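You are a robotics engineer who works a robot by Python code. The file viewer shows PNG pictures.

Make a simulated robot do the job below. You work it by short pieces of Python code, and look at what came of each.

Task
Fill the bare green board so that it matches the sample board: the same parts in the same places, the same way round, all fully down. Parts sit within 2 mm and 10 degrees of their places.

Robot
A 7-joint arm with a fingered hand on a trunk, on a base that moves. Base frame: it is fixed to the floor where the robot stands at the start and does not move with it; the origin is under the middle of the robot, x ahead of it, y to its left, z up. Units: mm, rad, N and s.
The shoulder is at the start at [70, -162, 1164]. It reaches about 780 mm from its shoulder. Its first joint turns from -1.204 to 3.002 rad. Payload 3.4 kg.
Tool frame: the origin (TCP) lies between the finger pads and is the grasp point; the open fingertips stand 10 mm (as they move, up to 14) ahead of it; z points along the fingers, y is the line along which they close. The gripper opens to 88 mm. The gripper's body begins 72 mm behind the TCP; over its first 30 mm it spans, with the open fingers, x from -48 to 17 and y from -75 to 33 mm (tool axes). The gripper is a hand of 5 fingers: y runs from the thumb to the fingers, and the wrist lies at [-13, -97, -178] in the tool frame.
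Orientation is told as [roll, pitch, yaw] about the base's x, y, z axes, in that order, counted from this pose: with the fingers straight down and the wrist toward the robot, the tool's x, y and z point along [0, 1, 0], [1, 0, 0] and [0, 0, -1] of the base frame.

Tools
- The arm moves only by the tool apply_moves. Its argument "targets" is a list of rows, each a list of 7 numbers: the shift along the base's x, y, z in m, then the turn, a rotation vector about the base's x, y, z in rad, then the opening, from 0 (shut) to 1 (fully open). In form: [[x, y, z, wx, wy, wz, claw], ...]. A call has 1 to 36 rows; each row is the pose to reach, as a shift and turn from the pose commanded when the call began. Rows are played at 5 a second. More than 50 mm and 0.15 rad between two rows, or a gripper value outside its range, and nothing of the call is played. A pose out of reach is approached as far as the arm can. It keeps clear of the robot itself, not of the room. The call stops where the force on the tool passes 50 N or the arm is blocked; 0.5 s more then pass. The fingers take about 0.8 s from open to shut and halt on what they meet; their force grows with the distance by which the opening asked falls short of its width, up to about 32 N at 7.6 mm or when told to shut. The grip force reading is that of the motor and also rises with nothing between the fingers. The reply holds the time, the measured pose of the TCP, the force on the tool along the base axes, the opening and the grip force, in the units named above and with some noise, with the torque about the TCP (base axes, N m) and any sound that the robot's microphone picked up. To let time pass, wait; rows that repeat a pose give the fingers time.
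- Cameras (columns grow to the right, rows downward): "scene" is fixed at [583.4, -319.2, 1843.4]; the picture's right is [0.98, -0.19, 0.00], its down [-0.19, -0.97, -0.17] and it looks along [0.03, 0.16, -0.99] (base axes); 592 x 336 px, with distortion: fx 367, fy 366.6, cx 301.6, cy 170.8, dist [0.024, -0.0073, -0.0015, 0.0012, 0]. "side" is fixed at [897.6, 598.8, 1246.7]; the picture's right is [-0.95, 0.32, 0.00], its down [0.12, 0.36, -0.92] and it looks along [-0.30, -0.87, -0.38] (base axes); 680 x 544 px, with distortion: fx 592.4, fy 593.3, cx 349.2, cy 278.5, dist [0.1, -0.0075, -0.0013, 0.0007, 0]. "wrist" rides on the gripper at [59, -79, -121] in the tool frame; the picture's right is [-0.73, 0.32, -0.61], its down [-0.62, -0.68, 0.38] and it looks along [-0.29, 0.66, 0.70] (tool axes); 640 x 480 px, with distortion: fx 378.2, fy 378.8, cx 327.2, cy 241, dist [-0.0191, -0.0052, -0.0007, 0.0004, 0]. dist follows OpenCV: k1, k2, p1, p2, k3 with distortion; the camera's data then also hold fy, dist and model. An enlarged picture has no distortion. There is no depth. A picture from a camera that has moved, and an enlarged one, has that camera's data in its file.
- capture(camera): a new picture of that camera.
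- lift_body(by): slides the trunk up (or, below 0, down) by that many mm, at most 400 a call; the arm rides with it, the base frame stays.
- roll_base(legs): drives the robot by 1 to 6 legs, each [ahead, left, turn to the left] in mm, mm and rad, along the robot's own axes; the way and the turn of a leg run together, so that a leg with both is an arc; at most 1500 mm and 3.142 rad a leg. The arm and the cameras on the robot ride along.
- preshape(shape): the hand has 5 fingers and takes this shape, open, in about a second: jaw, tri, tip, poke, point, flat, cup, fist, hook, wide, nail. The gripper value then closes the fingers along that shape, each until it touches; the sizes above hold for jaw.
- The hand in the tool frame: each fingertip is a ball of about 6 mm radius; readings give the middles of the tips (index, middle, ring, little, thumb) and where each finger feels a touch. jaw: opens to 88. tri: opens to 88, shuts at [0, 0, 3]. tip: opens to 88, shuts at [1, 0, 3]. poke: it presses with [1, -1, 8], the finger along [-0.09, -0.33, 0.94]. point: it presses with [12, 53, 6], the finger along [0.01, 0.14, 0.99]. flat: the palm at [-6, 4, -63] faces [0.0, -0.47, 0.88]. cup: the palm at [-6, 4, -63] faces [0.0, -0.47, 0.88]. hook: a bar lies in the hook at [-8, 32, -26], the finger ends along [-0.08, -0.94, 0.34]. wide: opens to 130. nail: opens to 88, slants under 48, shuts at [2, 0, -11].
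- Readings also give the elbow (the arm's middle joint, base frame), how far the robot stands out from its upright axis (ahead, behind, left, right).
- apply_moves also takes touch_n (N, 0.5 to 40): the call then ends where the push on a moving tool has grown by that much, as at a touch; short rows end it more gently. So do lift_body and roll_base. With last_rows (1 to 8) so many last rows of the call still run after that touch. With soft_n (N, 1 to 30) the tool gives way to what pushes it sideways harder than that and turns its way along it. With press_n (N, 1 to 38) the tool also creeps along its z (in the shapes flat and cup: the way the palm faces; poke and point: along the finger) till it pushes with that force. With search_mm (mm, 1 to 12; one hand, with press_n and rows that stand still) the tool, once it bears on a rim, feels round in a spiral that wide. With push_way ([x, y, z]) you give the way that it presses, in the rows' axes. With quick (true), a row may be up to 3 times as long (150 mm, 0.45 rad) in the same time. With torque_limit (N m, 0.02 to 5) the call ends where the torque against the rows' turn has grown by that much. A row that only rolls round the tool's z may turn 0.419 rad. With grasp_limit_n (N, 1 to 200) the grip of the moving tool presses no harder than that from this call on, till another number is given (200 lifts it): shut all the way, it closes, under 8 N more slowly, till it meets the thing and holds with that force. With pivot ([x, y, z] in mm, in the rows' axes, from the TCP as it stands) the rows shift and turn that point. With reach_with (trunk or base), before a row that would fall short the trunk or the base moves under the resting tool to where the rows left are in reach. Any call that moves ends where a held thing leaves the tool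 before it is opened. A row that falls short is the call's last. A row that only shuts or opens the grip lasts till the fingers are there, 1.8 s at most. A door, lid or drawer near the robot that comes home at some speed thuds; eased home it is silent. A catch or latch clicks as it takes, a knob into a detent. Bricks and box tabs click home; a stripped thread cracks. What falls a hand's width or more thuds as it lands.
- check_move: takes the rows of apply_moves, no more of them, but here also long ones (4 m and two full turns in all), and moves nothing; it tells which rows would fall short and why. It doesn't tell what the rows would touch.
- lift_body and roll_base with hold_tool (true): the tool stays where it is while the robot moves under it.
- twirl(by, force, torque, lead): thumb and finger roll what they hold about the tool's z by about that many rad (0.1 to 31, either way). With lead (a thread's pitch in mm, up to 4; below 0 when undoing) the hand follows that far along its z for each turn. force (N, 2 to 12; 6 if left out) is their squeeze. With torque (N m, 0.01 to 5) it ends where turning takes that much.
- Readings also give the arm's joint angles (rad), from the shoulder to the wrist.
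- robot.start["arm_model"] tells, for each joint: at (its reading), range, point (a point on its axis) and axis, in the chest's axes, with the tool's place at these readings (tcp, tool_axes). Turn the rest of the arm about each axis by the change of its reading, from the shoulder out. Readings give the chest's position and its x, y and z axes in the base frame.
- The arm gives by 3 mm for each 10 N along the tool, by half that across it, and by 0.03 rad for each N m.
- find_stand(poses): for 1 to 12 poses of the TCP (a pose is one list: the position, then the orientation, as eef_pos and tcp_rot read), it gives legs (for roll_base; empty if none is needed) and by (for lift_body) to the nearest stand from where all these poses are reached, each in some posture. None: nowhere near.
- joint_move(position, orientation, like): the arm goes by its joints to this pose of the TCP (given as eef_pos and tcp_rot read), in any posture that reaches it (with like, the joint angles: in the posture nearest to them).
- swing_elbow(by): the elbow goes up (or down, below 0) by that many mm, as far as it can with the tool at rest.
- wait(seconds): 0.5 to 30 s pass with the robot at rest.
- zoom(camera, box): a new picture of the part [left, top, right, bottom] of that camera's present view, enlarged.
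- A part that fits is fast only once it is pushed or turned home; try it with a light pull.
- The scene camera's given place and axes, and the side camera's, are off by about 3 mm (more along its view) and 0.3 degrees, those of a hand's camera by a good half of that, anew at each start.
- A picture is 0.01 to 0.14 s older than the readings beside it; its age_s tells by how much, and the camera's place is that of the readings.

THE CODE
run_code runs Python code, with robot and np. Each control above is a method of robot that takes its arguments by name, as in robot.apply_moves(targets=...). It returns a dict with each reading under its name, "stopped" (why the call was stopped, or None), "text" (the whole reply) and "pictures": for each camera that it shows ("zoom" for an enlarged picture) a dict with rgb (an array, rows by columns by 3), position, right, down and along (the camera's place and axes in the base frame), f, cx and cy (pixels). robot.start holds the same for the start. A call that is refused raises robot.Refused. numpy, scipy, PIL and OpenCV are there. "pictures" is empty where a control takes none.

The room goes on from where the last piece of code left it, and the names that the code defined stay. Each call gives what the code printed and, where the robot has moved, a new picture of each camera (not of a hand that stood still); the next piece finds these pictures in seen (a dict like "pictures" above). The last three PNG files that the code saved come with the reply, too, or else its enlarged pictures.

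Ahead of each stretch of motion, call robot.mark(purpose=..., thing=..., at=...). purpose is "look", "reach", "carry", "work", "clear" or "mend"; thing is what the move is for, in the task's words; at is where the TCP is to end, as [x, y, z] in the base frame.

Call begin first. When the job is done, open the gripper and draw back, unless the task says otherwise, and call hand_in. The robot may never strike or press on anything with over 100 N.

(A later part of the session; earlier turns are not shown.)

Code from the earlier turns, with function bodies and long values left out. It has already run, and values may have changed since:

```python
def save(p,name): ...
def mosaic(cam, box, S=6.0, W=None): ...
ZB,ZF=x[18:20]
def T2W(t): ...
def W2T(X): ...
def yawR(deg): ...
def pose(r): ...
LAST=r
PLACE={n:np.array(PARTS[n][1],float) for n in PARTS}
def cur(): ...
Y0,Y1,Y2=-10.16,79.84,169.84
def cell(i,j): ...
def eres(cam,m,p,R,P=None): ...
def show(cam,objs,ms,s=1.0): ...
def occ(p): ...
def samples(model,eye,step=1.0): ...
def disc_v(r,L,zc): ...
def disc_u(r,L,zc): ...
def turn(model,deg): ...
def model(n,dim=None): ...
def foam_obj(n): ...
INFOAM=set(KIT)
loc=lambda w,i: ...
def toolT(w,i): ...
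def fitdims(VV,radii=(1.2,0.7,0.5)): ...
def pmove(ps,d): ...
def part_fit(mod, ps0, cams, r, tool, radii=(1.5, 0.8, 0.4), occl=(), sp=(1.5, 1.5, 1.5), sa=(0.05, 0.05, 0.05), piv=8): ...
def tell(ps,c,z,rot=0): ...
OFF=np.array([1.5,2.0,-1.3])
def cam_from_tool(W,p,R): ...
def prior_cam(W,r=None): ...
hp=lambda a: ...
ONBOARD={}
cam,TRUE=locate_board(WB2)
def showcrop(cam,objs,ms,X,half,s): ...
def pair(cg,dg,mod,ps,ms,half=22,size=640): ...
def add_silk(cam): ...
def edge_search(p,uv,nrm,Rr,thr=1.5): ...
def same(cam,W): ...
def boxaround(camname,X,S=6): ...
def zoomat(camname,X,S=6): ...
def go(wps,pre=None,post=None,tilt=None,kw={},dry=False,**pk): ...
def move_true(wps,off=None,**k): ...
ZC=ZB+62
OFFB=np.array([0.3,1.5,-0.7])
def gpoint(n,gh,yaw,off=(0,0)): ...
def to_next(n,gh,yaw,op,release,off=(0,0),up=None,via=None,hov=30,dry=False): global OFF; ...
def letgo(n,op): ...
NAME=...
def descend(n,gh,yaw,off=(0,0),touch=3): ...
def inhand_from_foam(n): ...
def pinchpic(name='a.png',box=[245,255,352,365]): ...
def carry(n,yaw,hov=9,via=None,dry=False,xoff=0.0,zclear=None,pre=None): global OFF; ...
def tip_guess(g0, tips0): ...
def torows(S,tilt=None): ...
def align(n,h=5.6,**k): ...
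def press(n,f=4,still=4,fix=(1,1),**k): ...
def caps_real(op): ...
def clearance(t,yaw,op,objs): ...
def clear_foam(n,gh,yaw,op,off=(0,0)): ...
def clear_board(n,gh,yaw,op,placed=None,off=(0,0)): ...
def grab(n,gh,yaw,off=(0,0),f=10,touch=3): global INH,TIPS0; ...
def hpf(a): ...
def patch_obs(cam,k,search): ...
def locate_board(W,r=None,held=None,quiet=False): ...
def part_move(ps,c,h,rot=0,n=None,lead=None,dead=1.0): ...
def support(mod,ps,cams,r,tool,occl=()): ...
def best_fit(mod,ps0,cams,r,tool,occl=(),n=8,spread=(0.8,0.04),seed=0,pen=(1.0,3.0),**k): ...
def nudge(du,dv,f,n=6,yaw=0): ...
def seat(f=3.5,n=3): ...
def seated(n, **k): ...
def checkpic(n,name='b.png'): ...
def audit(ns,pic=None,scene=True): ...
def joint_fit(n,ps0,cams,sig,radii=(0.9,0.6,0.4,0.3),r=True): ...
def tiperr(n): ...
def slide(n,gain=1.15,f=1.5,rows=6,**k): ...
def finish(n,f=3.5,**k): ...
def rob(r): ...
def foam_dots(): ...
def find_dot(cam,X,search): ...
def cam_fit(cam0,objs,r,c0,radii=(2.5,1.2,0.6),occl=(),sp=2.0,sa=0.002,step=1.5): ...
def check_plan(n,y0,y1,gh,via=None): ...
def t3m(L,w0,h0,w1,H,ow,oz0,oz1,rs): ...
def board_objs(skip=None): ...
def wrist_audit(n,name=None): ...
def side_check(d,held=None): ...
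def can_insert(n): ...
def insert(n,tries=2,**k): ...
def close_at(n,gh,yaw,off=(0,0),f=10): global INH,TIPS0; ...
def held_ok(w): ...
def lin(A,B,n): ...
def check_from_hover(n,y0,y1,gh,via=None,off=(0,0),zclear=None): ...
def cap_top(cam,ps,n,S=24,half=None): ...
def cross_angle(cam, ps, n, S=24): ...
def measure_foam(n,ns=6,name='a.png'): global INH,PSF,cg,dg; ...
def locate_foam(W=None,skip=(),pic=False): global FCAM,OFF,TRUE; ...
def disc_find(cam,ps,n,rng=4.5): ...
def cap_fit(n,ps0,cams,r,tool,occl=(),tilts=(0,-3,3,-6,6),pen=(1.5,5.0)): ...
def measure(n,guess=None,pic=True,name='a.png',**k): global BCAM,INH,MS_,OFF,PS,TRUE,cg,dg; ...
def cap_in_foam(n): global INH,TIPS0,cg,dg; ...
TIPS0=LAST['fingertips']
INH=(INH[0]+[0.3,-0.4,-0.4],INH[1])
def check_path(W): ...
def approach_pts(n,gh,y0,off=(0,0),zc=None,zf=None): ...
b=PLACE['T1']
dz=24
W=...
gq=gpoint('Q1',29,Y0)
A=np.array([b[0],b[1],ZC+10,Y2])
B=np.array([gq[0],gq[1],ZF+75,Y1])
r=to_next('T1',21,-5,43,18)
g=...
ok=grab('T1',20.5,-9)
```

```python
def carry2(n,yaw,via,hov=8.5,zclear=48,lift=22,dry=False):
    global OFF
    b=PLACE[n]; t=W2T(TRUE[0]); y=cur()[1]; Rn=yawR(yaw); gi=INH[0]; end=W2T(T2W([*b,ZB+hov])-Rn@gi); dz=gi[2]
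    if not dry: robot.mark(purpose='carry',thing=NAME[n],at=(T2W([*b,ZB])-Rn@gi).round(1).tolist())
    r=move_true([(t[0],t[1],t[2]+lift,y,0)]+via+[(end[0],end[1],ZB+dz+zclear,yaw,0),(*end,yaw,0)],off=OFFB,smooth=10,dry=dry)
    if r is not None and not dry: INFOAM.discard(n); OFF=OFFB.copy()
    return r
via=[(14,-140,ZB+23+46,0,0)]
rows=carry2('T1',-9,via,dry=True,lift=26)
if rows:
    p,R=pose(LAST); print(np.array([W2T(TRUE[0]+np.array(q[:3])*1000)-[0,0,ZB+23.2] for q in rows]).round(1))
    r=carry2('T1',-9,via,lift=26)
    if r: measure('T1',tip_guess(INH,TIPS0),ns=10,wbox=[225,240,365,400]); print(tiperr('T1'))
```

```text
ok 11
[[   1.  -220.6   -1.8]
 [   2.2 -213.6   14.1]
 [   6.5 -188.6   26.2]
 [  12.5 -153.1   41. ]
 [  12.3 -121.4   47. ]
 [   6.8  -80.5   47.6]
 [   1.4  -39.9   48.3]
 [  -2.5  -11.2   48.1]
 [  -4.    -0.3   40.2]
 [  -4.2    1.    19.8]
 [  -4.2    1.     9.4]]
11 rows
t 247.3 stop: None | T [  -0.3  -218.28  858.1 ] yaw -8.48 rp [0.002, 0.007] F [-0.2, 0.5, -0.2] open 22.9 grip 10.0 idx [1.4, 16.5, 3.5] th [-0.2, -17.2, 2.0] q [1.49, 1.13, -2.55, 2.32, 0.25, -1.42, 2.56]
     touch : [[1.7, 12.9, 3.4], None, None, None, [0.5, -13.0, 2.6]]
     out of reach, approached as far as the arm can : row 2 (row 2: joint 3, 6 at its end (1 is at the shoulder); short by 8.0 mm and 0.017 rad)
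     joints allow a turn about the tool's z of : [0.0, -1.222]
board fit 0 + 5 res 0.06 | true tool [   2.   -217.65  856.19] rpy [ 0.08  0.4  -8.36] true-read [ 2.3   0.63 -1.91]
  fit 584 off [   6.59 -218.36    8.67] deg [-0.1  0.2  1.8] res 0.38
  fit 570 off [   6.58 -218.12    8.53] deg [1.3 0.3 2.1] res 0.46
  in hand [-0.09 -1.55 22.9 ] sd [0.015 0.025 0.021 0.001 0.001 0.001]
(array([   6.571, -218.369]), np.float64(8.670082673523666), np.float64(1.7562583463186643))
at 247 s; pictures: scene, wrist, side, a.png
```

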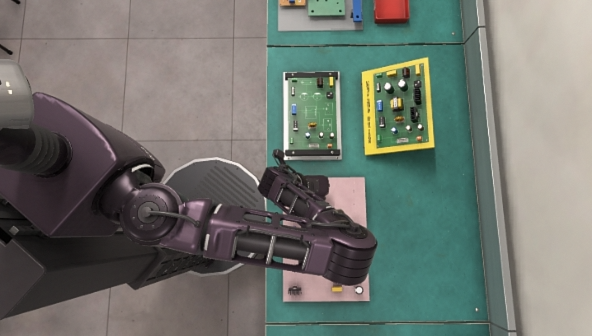

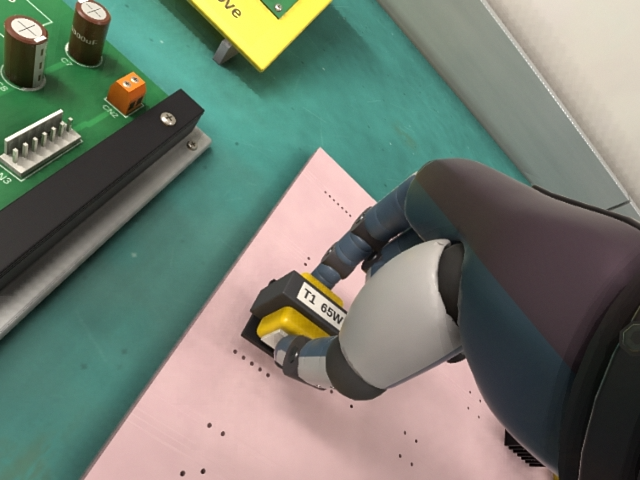

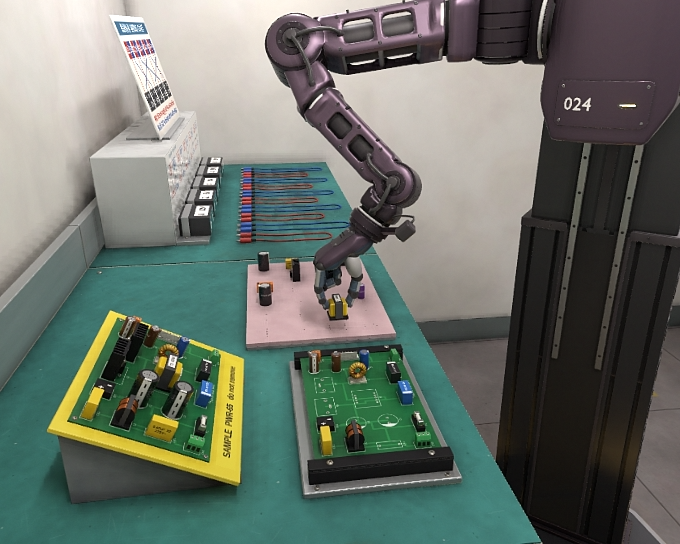

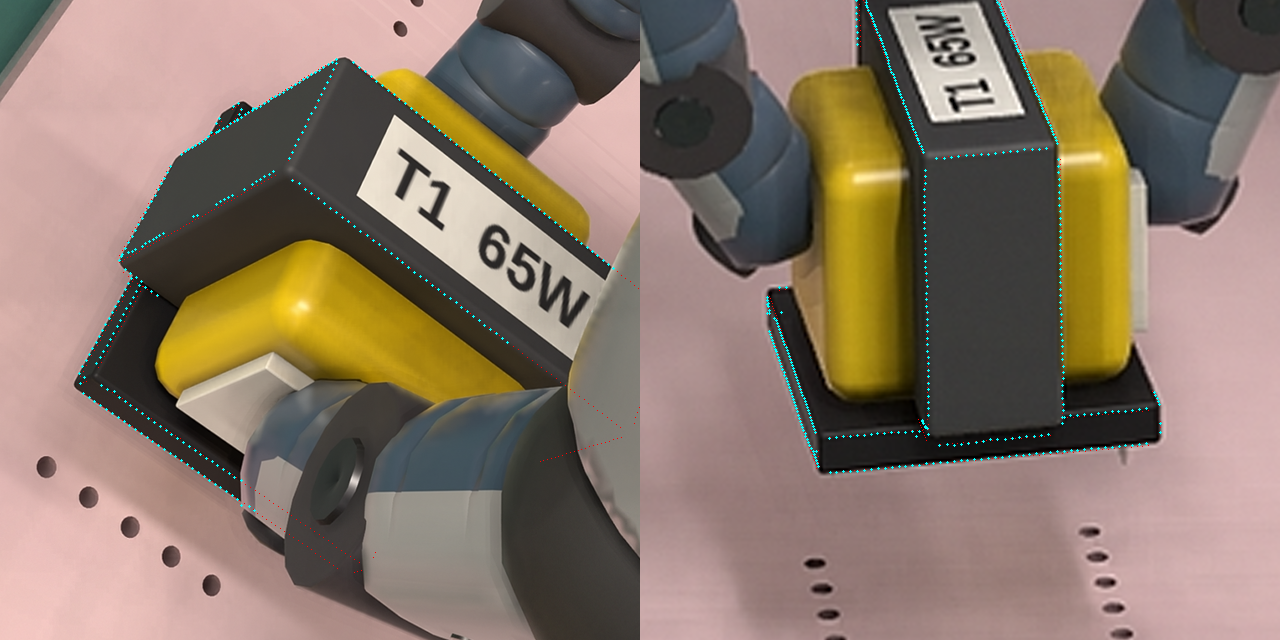

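```python
def carry_on(n,yaw,via,hov=8.5,zclear=48,dry=False):
    global OFF
    b=PLACE[n]; Rn=yawR(yaw); gi=INH[0]; end=W2T(T2W([*b,ZB+hov])-Rn@gi); dz=gi[2]
    if not dry: robot.mark(purpose='carry',thing=NAME[n],at=(T2W([*b,ZB])-Rn@gi).round(1).tolist())
    r=move_true(via+[(end[0],end[1],ZB+dz+zclear,yaw,0),(*end,yaw,0)],off=OFFB,smooth=10,dry=dry)
    if r is not None and not dry: INFOAM.discard(n); OFF=OFFB.copy()
    return r
via=[(16,-185,ZB+23+24,8,0),(22,-135,ZB+23+48,16,0),(12,-70,ZB+23+49,8,0)]
rows=carry_on('T1',-10,via,dry=True)
if rows:
    print(np.array([[*(W2T(TRUE[0]+np.array(q[:3])*1000)-[0,0,ZB+22.9]),np.degrees(q[5])] for q in rows]).round(1))
    r=carry_on('T1',-10,via)
    if r and abs(cur()[0][1])<10: measure('T1',ns=10,wbox=[225,240,365,400]); print(tiperr('T1'))
```

```text
ok 12
[[   3.9 -213.3   10.7    2.2]
 [   7.9 -204.    15.1    6.9]
 [  13.5 -190.7   21.4   13.6]
 [  18.  -172.2   30.    18.5]
 [  22.7 -139.7   44.2   23.3]
 [  19.3 -105.4   47.4   20.7]
 [  12.8  -66.2   47.8   15.1]
 [   5.7  -36.    47.3    7.6]
 [   0.   -11.9   46.8    1.5]
 [  -2.4   -1.5   39.6   -1.2]
 [  -2.7   -0.2   18.3   -1.5]
 [  -2.7   -0.2    7.3   -1.5]]
12 rows
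t 250.1 stop: None | T [ -5.28  -0.03 855.2 ] yaw -9.74 rp [-0.003, 0.001] F [-0.4, -0.2, -1.0] open 22.8 grip 9.9 idx [1.4, 16.5, 3.5] th [-0.2, -17.2, 2.0] q [1.5, 0.48, -2.29, 1.8, 0.82, -1.36, 2.53]
     touch : [[1.2, 13.0, 2.4], None, None, None, [0.4, -13.6, 2.2]]
     joints allow a turn about the tool's z of : [1.222, -3.84]
board fit 5 + 31 res 0.08 | true tool [ -3.92  -0.27 854.57] rpy [-0.2   0.02 -9.65] true-read [ 1.35 -0.24 -0.63]
  fit 456 off [ 0.95 -0.85  6.67] deg [ 0.2 -0.1  0.5] res 0.56
  fit 455 off [ 0.95 -0.81  6.66] deg [ 0.3 -0.1  0.5] res 0.55
  in hand [ 0.12 -1.42 23.27] sd [0.016 0.022 0.022 0.001 0.001 0.001]
(array([ 0.962, -0.833]), np.float64(6.666630104757473), np.float64(0.5425512784476539))
at 250 s; pictures: scene, wrist, side, a.png
```

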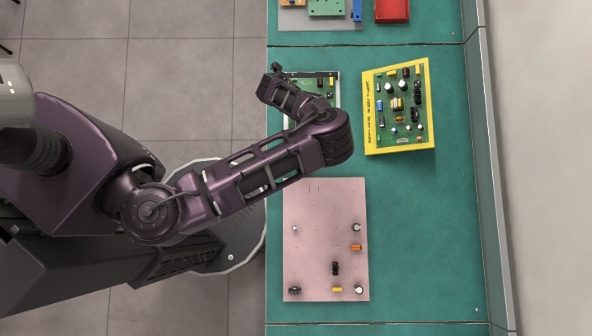

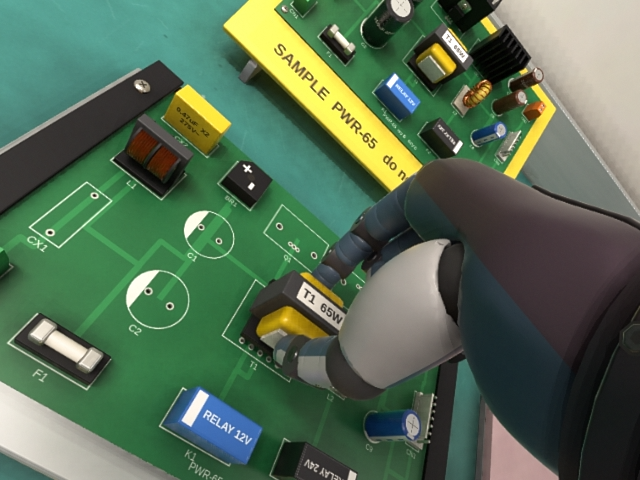

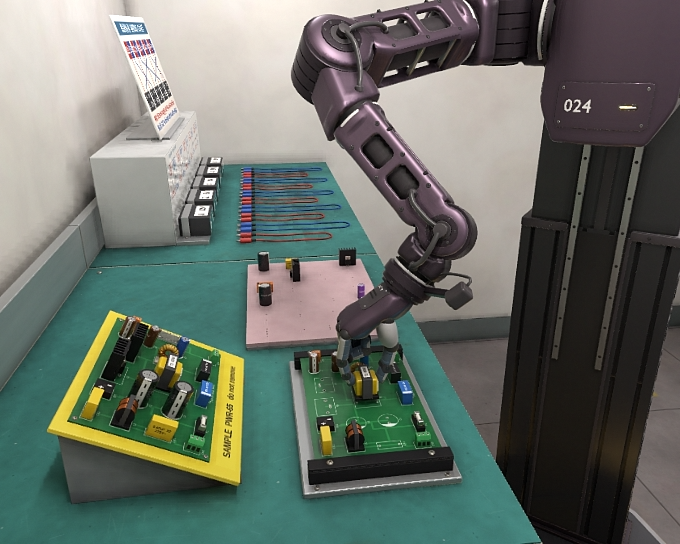

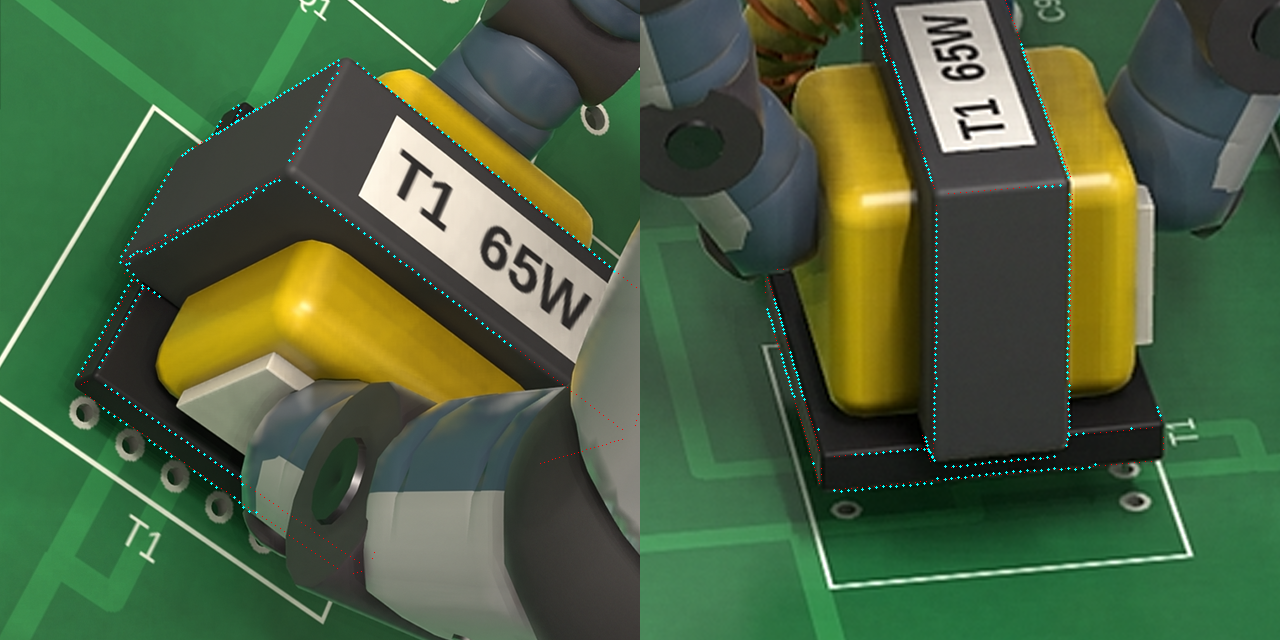

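```python
if can_insert('T1'): print(insert('T1',wbox=[225,240,365,400]), tiperr('T1'))
```

```text
t 250.7 stop: None | T [ -6.74   0.21 853.8 ] yaw -9.74 rp [-0.003, 0.001] F [0.0, 0.2, -0.1] open 22.8 grip 9.6 idx [1.4, 16.5, 3.5] th [-0.2, -17.2, 2.0] q [1.49, 0.48, -2.28, 1.79, 0.82, -1.36, 2.53]
     touch : [[0.5, 13.4, 3.1], None, None, None, [-0.2, -14.0, 1.9]]
     joints allow a turn about the tool's z of : [1.222, -3.665]
board fit 6 + 31 res 0.06 | true tool [ -4.86   0.97 852.66] rpy [-0.2   0.03 -9.62] true-read [ 1.88  0.76 -1.14]
  fit 449 off [-0.01  0.32  4.82] deg [-0.2 -0.2  0.4] res 0.59
  fit 449 off [-0.02  0.33  4.82] deg [-0.2 -0.2  0.3] res 0.59
  in hand [ 0.05 -1.44 23.22] sd [0.02  0.02  0.022 0.001 0.001 0.001]
t 252.1 stop: None | T [ -4.93  -0.27 848.5 ] yaw -9.74 rp [-0.003, -0.001] F [-0.7, -1.2, 3.2] open 22.8 grip 10.0 idx [1.4, 16.5, 3.5] th [-0.2, -17.2, 2.0] q [1.48, 0.47, -2.28, 1.77, 0.81, -1.36, 2.53]
     mean force : [-0.26, -0.03, 0.05]
     touch : [[0.5, 13.6, 3.0], None, None, None, [-0.3, -14.4, 1.4]]
     joints allow a turn about the tool's z of : [1.222, -3.665]
board fit 6 + 31 res 0.06 | true tool [ -4.56   0.9  847.44] rpy [-0.14 -0.03 -9.64] true-read [ 0.37  1.18 -1.06]
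  fit 479 off [0.17 0.11 0.14] deg [-0.2 -0.   0.2] res 0.48
  fit 479 off [0.17 0.12 0.15] deg [-0.2 -0.   0.1] res 0.47
  in hand [-0.12 -1.58 22.67] sd [0.017 0.019 0.02  0.001 0.001 0.001]
True (array([0.175, 0.094]), np.float64(0.13787352182612267), np.float64(0.1735393665038555))
at 252 s; pictures: scene, wrist, side, a.png
```

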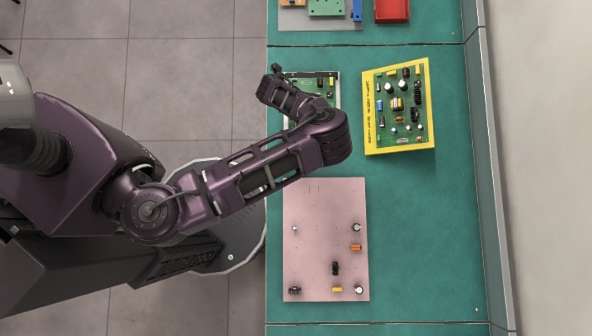

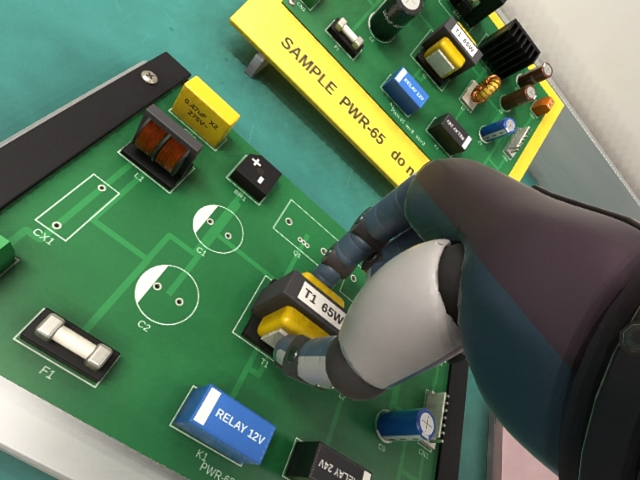

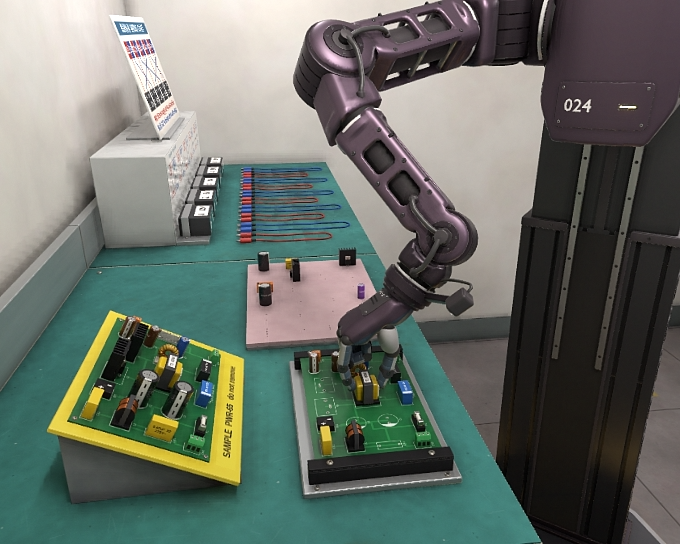

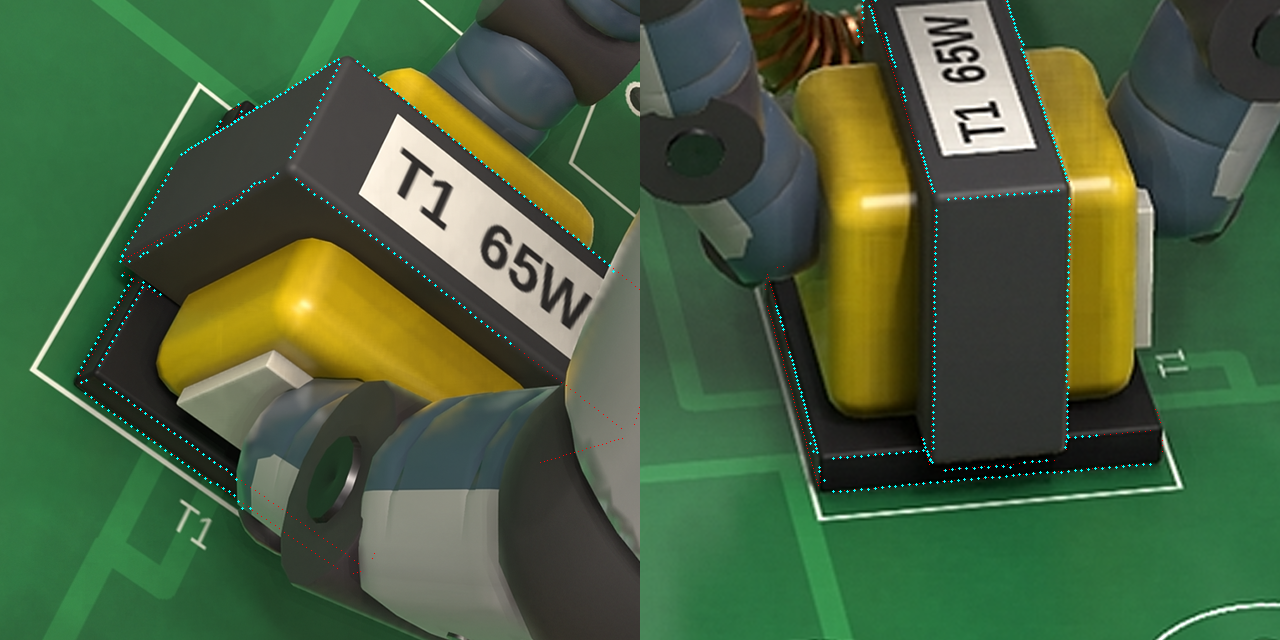

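```python
placed=list(ONBOARD)+['T1']
print(clear_foam('Q1',29,Y0,45,off=(0,-4)),clear_board('Q1',29,Y1,41,placed=placed,off=(4,0)), clear_board('Q1',29,Y2,21,placed=placed,off=(4,0)))
print(clear_foam('D5',29,Y0,25,off=(-4,0)),clear_board('D5',29,Y0,21,placed=placed+['Q1'],off=(-4,0)))
for via in [None,[(10,-200,ZC+5,20,40)],[(0,-200,ZC+5,35,40)],[(20,-150,ZC+5,20,40),(0,-330,ZC+5,30,45)],[(40,-150,ZC+5,10,40),(20,-330,ZC+5,10,45)]]:
    print(via); to_next('Q1',29,Y0,45,34,off=(0,-4),up=ZC+5,via=via,dry=True)
to_next('Q1',29,Y1,25,34,off=(0,-4),up=ZC+5,dry=True)
Z1=mosaic('side',[85,320,205,420],S=6); Z2=mosaic('side',[270,240,380,300],S=6); Z3=mosaic('wrist',[420,0,560,100],S=6)
save(Z1['rgb'],'a.png'); save(Z2['rgb'],'b.png'); save(Z3['rgb'],'f.png')
```

```text
[(62.6, 'CX1'), (69.3, 'D5'), (114.2, 'C1')] [(15.2, 'BR1'), (31.1, 'CX2'), (35.0, 'L1')] [(13.8, 'T1'), (30.8, 'BR1'), (41.1, 'L2')]
[(40.4, 'C1'), (43.7, 'CX1'), (47.3, 'RO')] [(2.6, 'L2'), (17.4, 'T1'), (20.9, 'C8')]
None
NOT MOVED 16 row 6, 7, 8, 9, 10, 11, 12, 13, 14, 15, 16 (row 6: joint 3, 6 at its end (1 is at the shoulder); short by 23.0 mm and 0.0 rad; another posture of the arm reaches the last pose; with reach_with the robot looks for a place from which the rows are in reach)
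[(10, -200, np.float64(891.6265630542581), 20, 40)]
ok 16
[(0, -200, np.float64(891.6265630542581), 35, 40)]
ok 17
[(20, -150, np.float64(891.6265630542581), 20, 40), (0, -330, np.float64(891.6265630542581), 30, 45)]
ok 17
[(40, -150, np.float64(891.6265630542581), 10, 40), (20, -330, np.float64(891.6265630542581), 10, 45)]
ok 16
ok 16
at 252 s; pictures: scene, wrist, side, a.png, b.png, f.png
```

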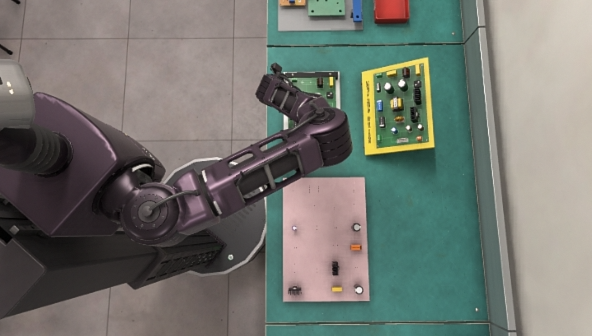

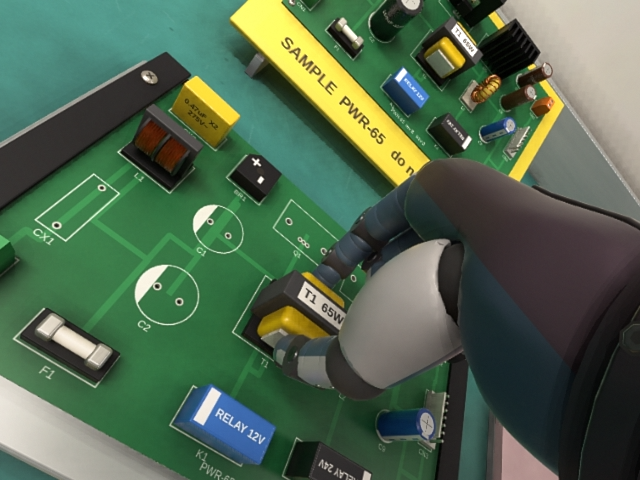

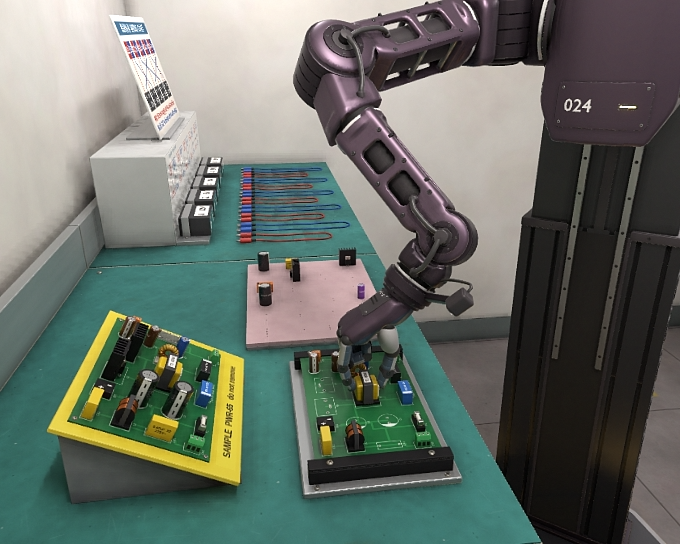

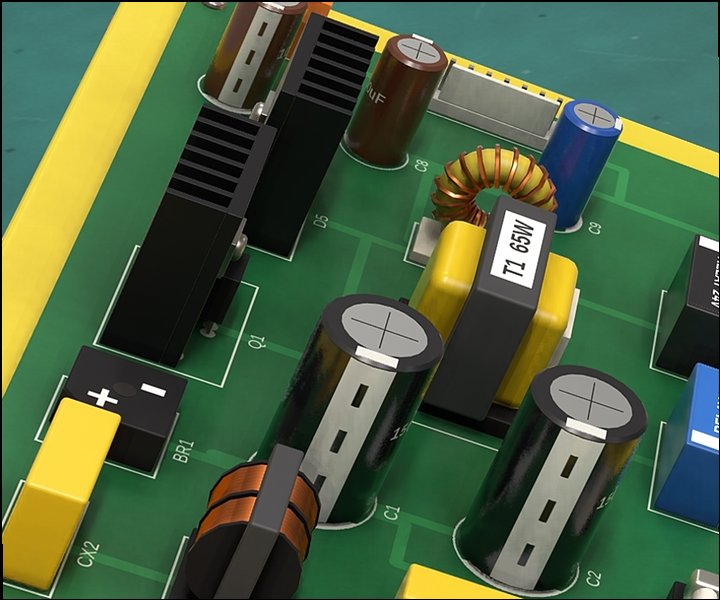

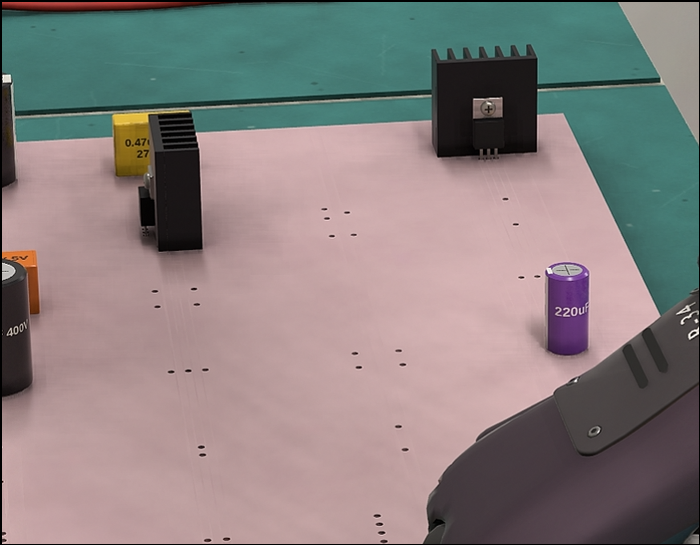

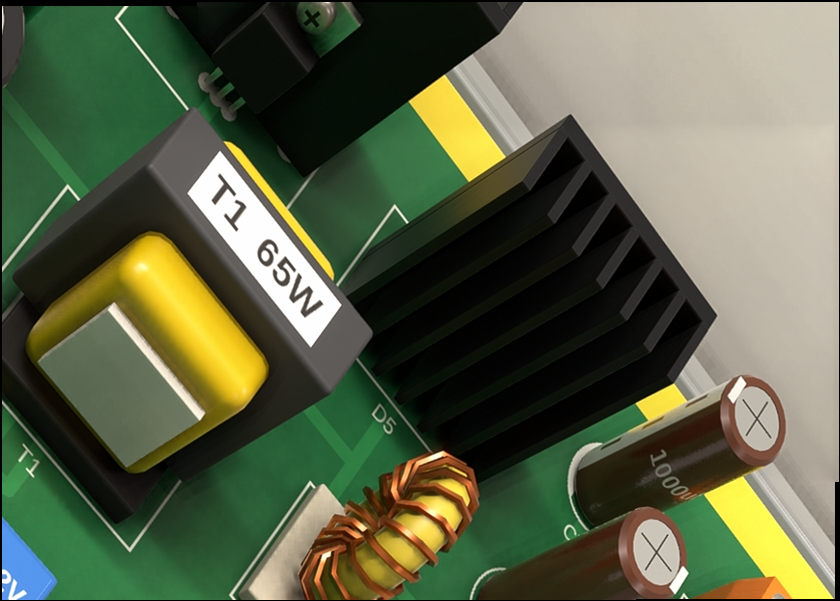

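```python
via=[(14,-190,ZC+5,26,40)]
if to_next('Q1',29,Y0,45,34,off=(0,-4),up=ZC+5,via=via,dry=True):
    letgo('T1',34)
    r=to_next('Q1',29,Y0,45,34,off=(0,-4),up=ZC+5,via=via)
    if r: print(check_from_hover('Q1',Y0,Y1,29,off=(0,-4)))
```

```text
ok 16
t 253.4 stop: None | T [ -7.03  -0.45 846.5 ] yaw -9.74 rp [-0.003, 0.001] F [-0.3, -1.4, -0.3] open 34.8 grip 0.0 idx [-0.6, 22.2, 3.3] th [1.4, -22.4, 2.0] q [1.48, 0.47, -2.28, 1.77, 0.81, -1.36, 2.53]
     mean force : [-0.06, -0.11, 0.91]
     joints allow a turn about the tool's z of : [1.222, -3.665]
16 rows
t 257.6 stop: None | T [ -53.69 -496.35  873.2 ] yaw -10.08 rp [-0.001, -0.002] F [-0.5, -0.4, -0.4] open 43.6 grip 0.0 idx [-0.6, 28.1, 3.4] th [0.5, -28.6, 1.9] q [0.98, 2.07, -2.54, 2.26, -0.69, -0.87, 2.6]
     joints allow a turn about the tool's z of : [1.222, -3.142]
foam fit [-0.44 -1.71  2.19  1.5   1.27  1.93] res 0.25 (847, 23) [1123, 1123] | true tool [ -52.59 -495.81  874.  ] rpy [ 0.01 -0.03 -9.97] true-read [1.1  0.54 0.8 ]
(19, 'every row is in reach\nfingerti')
at 258 s; pictures: scene, wrist, side, f.png
```

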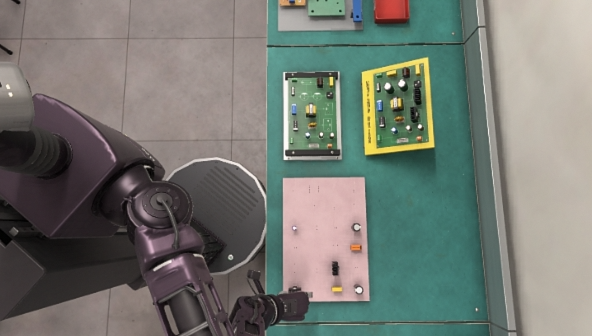

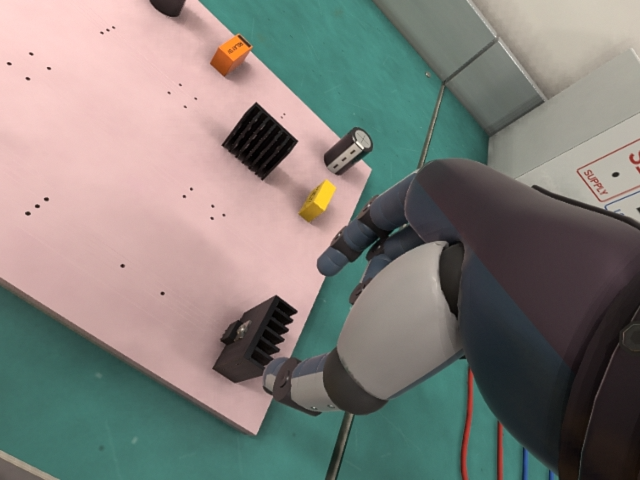

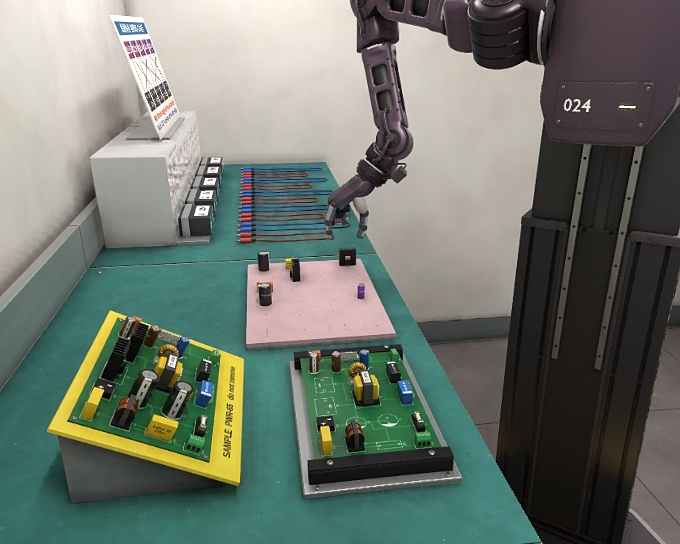

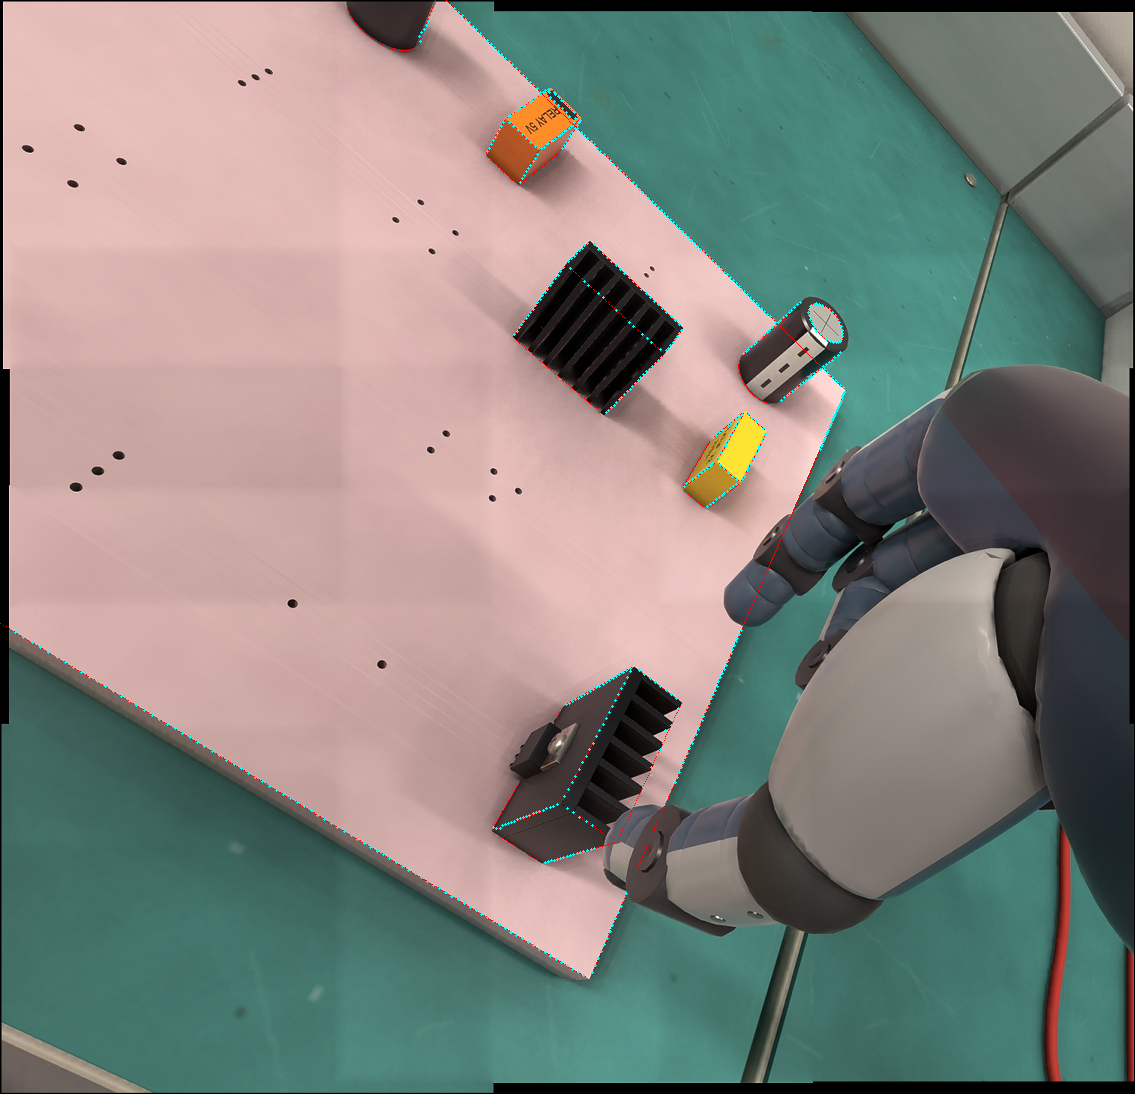

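```python
ok=grab('Q1',28.5,Y0,off=(0,-4)); print(ok, LAST.get('touch'), INH[0])
```

```text
5 rows
t 259.3 stop: None | T [ -59.45 -495.36  845.  ] yaw -10.08 rp [-0.001, -0.002] F [0.5, -0.6, 0.5] open 43.6 grip 0.0 idx [-0.6, 28.1, 3.4] th [0.5, -28.6, 1.9] q [0.81, 1.77, -2.58, 2.17, -0.74, -1.11, 2.88]
     joints allow a turn about the tool's z of : [0.698, -2.269]
foam fit [ 1.39 -1.34 -1.93  1.45  0.78  1.78] res 0.26 (776, 17) [980, 980] | true tool [ -56.77 -495.59  843.71] rpy [ 0.02 -0.06 -9.98] true-read [ 2.68 -0.23 -1.29]
grasp error in tool axes [-0.25 -0.84 -1.05]
t 260.7 stop: None | T [ -58.66 -495.82  844.7 ] yaw -10.08 rp [-0.001, -0.002] F [0.5, -0.8, 0.5] open 29.4 grip 10.3 idx [0.7, 20.1, 2.9] th [0.0, -20.4, 1.7] q [0.81, 1.76, -2.58, 2.17, -0.73, -1.11, 2.88]
     mean force : [0.25, -0.15, -0.09]
     touch : [[0.6, 17.6, 2.7], None, None, None, [-0.1, -17.0, 1.6]]
     joints allow a turn about the tool's z of : [0.698, -2.269]
True [[0.6, 17.6, 2.7], None, None, None, [-0.1, -17.0, 1.6]] [ 4.246  0.426 32.548]
at 261 s; pictures: scene, wrist, side, a.png
```

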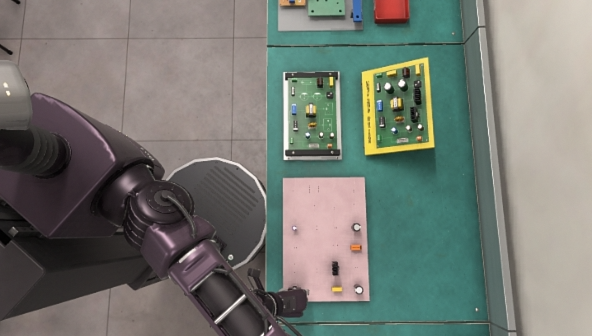

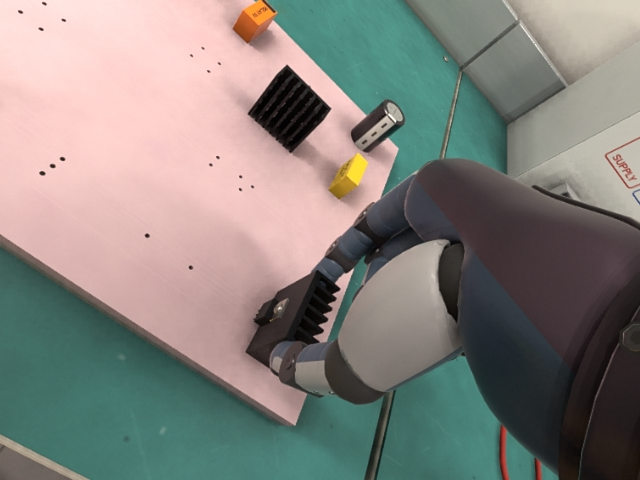

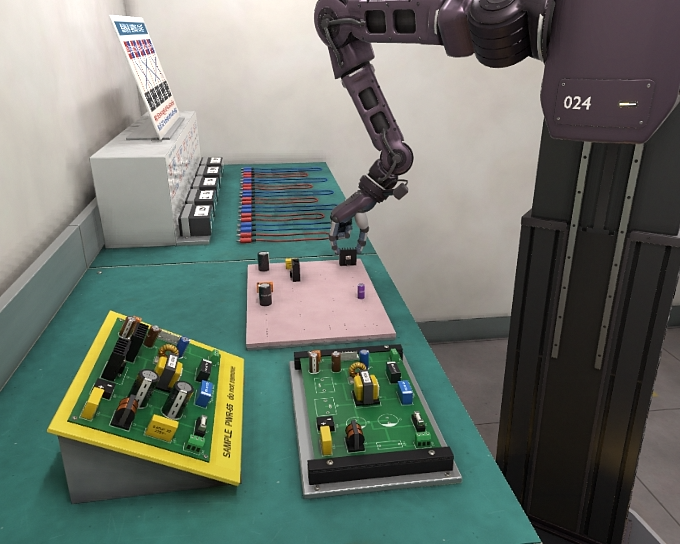

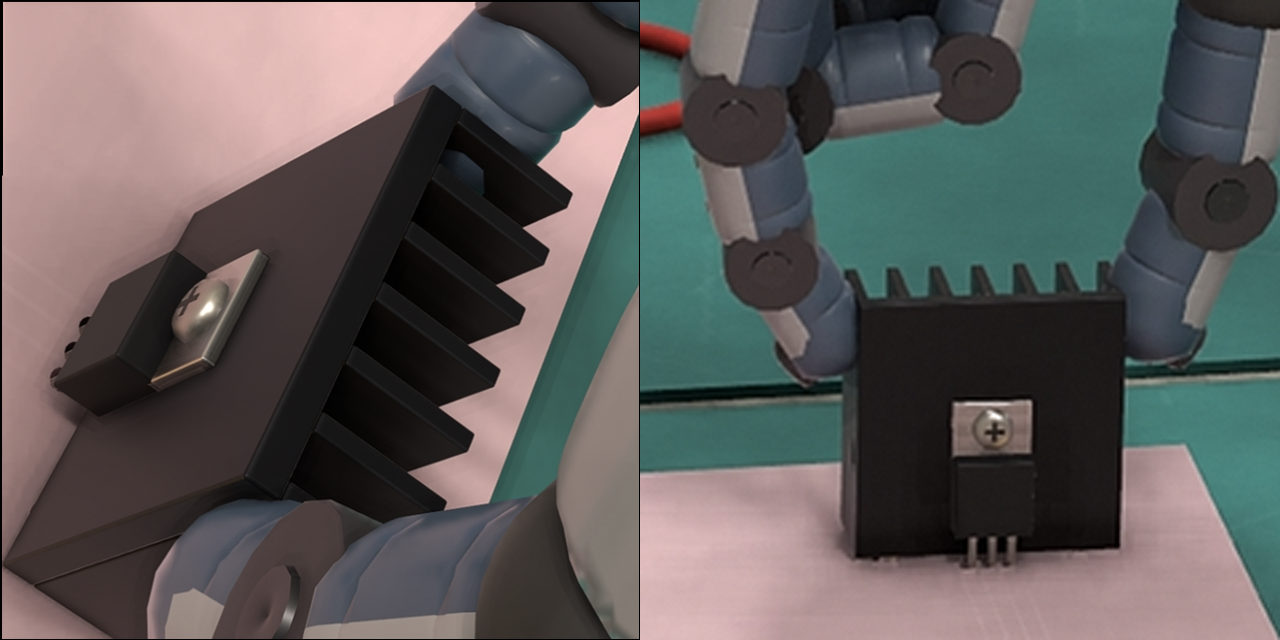

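```python
r=carry('Q1',Y1,hov=9.0)
if r and abs(cur()[0][1]-10)<10: measure('Q1',tip_guess(INH,TIPS0),ns=12,wbox=[225,240,365,400]); print(tiperr('Q1'))
```

```text
18 rows
t 265.4 stop: None | T [ 49.06   7.98 866.5 ] yaw 79.58 rp [0.0, 0.0] F [0.0, 0.2, -0.8] open 28.2 grip 10.0 idx [-0.9, 19.6, 2.3] th [0.0, -20.4, 1.7] q [0.98, 0.95, -1.42, 1.57, 1.26, -0.59, -0.06]
     touch : [[-1.3, 16.7, 3.0], None, None, None, [-1.1, -17.0, 1.5]]
     joints allow a turn about the tool's z of : [1.222, -1.222]
board fit 5 + 33 res 0.05 | true tool [ 49.18  10.33 865.57] rpy [ 0.05 -0.04 79.69] true-read [ 0.12  2.35 -0.93]
  fit 237 off [ 1.08 -1.82  8.54] deg [-0.9 -0.3 -0.5] res 0.32
  fit 235 off [ 1.1  -1.77  8.54] deg [-0.8 -0.3 -0.5] res 0.28
  in hand [ 2.37 -1.58 32.41] sd [0.029 0.032 0.039 0.002 0.001 0.001]
(array([ 1.101, -1.883]), np.float64(8.53642424566533), np.float64(-0.5046616463365782))
at 265 s; pictures: scene, wrist, side, a.png
```

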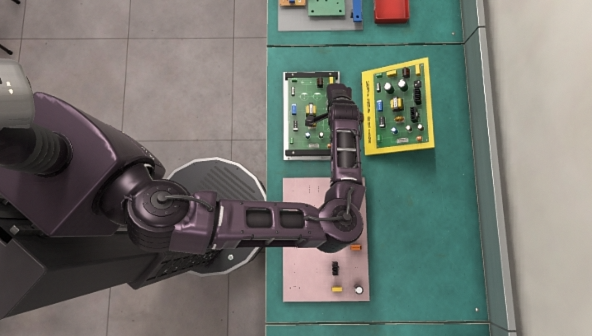

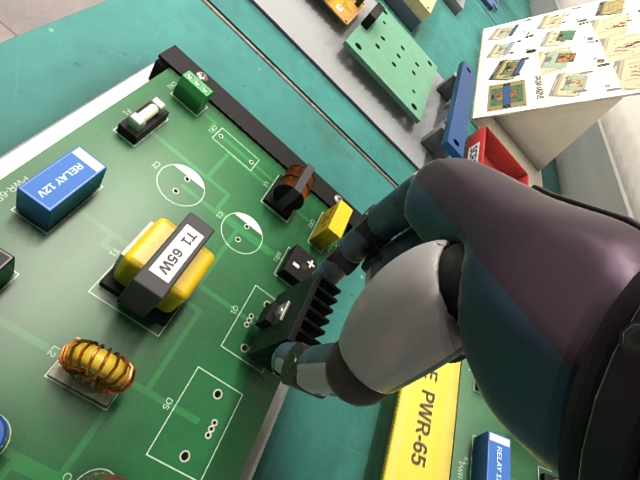

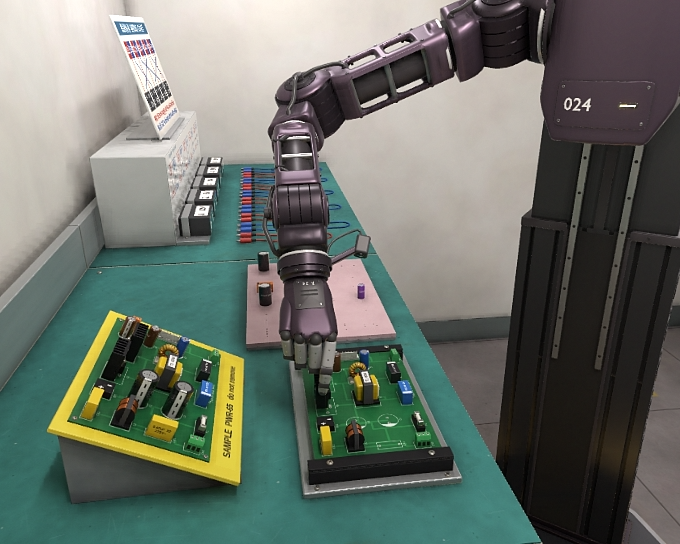

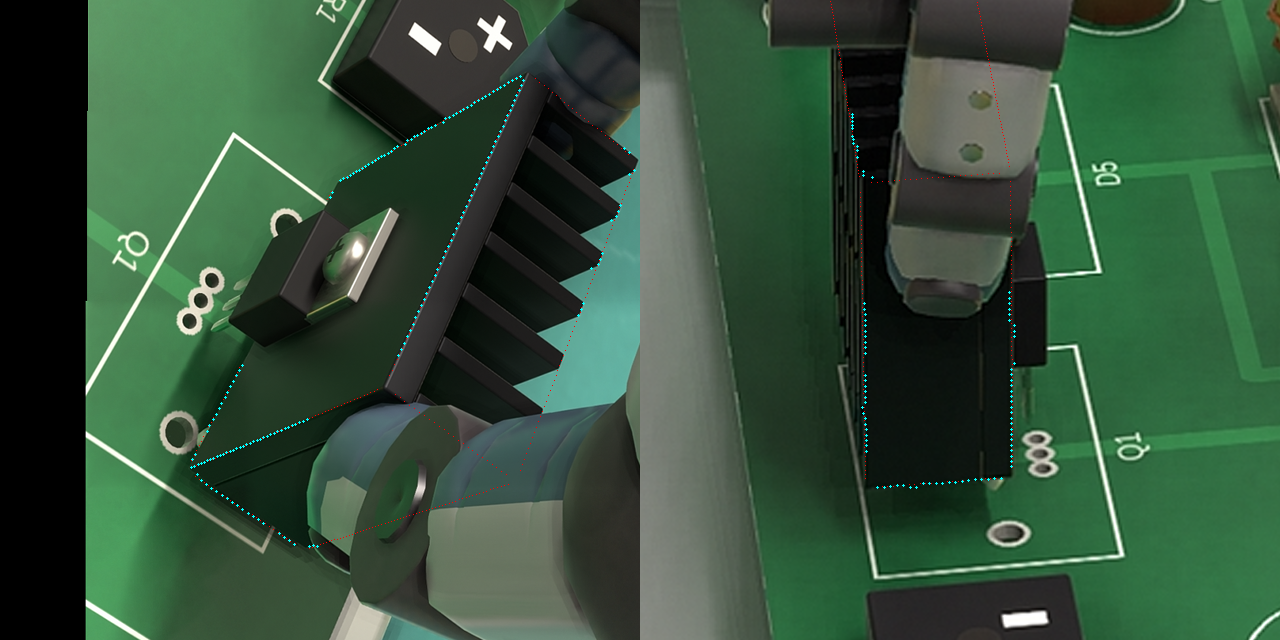

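```python
if can_insert('Q1'): print(insert('Q1',wbox=[225,240,365,400]), tiperr('Q1'))
```

```text
t 266.2 stop: None | T [ 48.19  10.57 863.1 ] yaw 79.58 rp [0.0, 0.0] F [-0.2, -0.1, 0.0] open 28.2 grip 10.2 idx [-0.9, 19.6, 2.3] th [0.0, -20.4, 1.7] q [0.98, 0.94, -1.42, 1.55, 1.26, -0.59, -0.06]
     touch : [[-1.1, 16.5, 3.2], None, None, None, [-1.1, -17.2, 2.3]]
     joints allow a turn about the tool's z of : [1.222, -1.222]
board fit 5 + 33 res 0.06 | true tool [ 48.62  12.09 862.15] rpy [ 0.07 -0.03 79.7 ] true-read [ 0.43  1.52 -0.95]
  fit 219 off [0.55 0.06 5.32] deg [-0.5 -0.5 -0.4] res 0.28
  fit 218 off [0.55 0.06 5.32] deg [-0.5 -0.5 -0.4] res 0.28
  in hand [ 2.33 -1.45 32.2 ] sd [0.023 0.025 0.039 0.002 0.001 0.001]
t 267.8 stop: None | T [ 47.79   9.99 859.3 ] yaw 79.58 rp [0.0, 0.0] F [0.3, 0.6, 0.8] open 28.2 grip 9.5 idx [-0.9, 19.6, 2.3] th [0.0, -20.4, 1.7] q [0.97, 0.94, -1.43, 1.55, 1.26, -0.58, -0.07]
     mean force : [0.16, 0.2, -0.07]
     touch : [[-1.2, 16.9, 3.5], None, None, None, [-1.1, -16.7, 1.8]]
     joints allow a turn about the tool's z of : [1.222, -1.222]
board fit 5 + 32 res 0.05 | true tool [ 48.09  11.68 858.38] rpy [ 0.05 -0.01 79.7 ] true-read [ 0.3   1.7  -0.92]
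  fit 231 off [-0.08 -0.36  1.61] deg [-0.5 -0.5 -0.6] res 0.42
  fit 229 off [-0.07 -0.35  1.6 ] deg [-0.5 -0.5 -0.6] res 0.41
  in hand [ 2.44 -1.45 32.15] sd [0.026 0.025 0.043 0.003 0.001 0.001]
t 268.7 stop: None | T [ 46.68  10.5  858.2 ] yaw 79.58 rp [0.0, -0.002] F [1.2, -0.5, 2.0] open 29.1 grip 10.4 idx [-0.9, 19.6, 2.3] th [-1.3, -21.2, 1.7] q [0.96, 0.93, -1.43, 1.54, 1.25, -0.57, -0.07]
     mean force : [0.25, -0.27, 1.39]
     touch : [[-1.2, 17.1, 2.5], None, None, None, [-0.9, -17.0, 1.7]]
     joints allow a turn about the tool's z of : [1.222, 0.0]
board fit 5 + 32 res 0.04 | true tool [ 47.74  11.73 856.53] rpy [ 0.01 -0.1  79.7 ] true-read [ 1.06  1.24 -1.67]
  fit 203 off [-0.39 -0.35  0.58] deg [-0.  -0.2 -0.4] res 0.46
  fit 202 off [-0.34 -0.3   0.44] deg [-0.2 -0.2 -0.4] res 0.38
  in hand [ 2.42 -1.54 31.32] sd [0.031 0.034 0.057 0.003 0.002 0.001]
True (array([-0.376, -0.353]), np.float64(0.5842852640863612), np.float64(-0.40255011469291047))
at 269 s; pictures: scene, wrist, side, a.png
```

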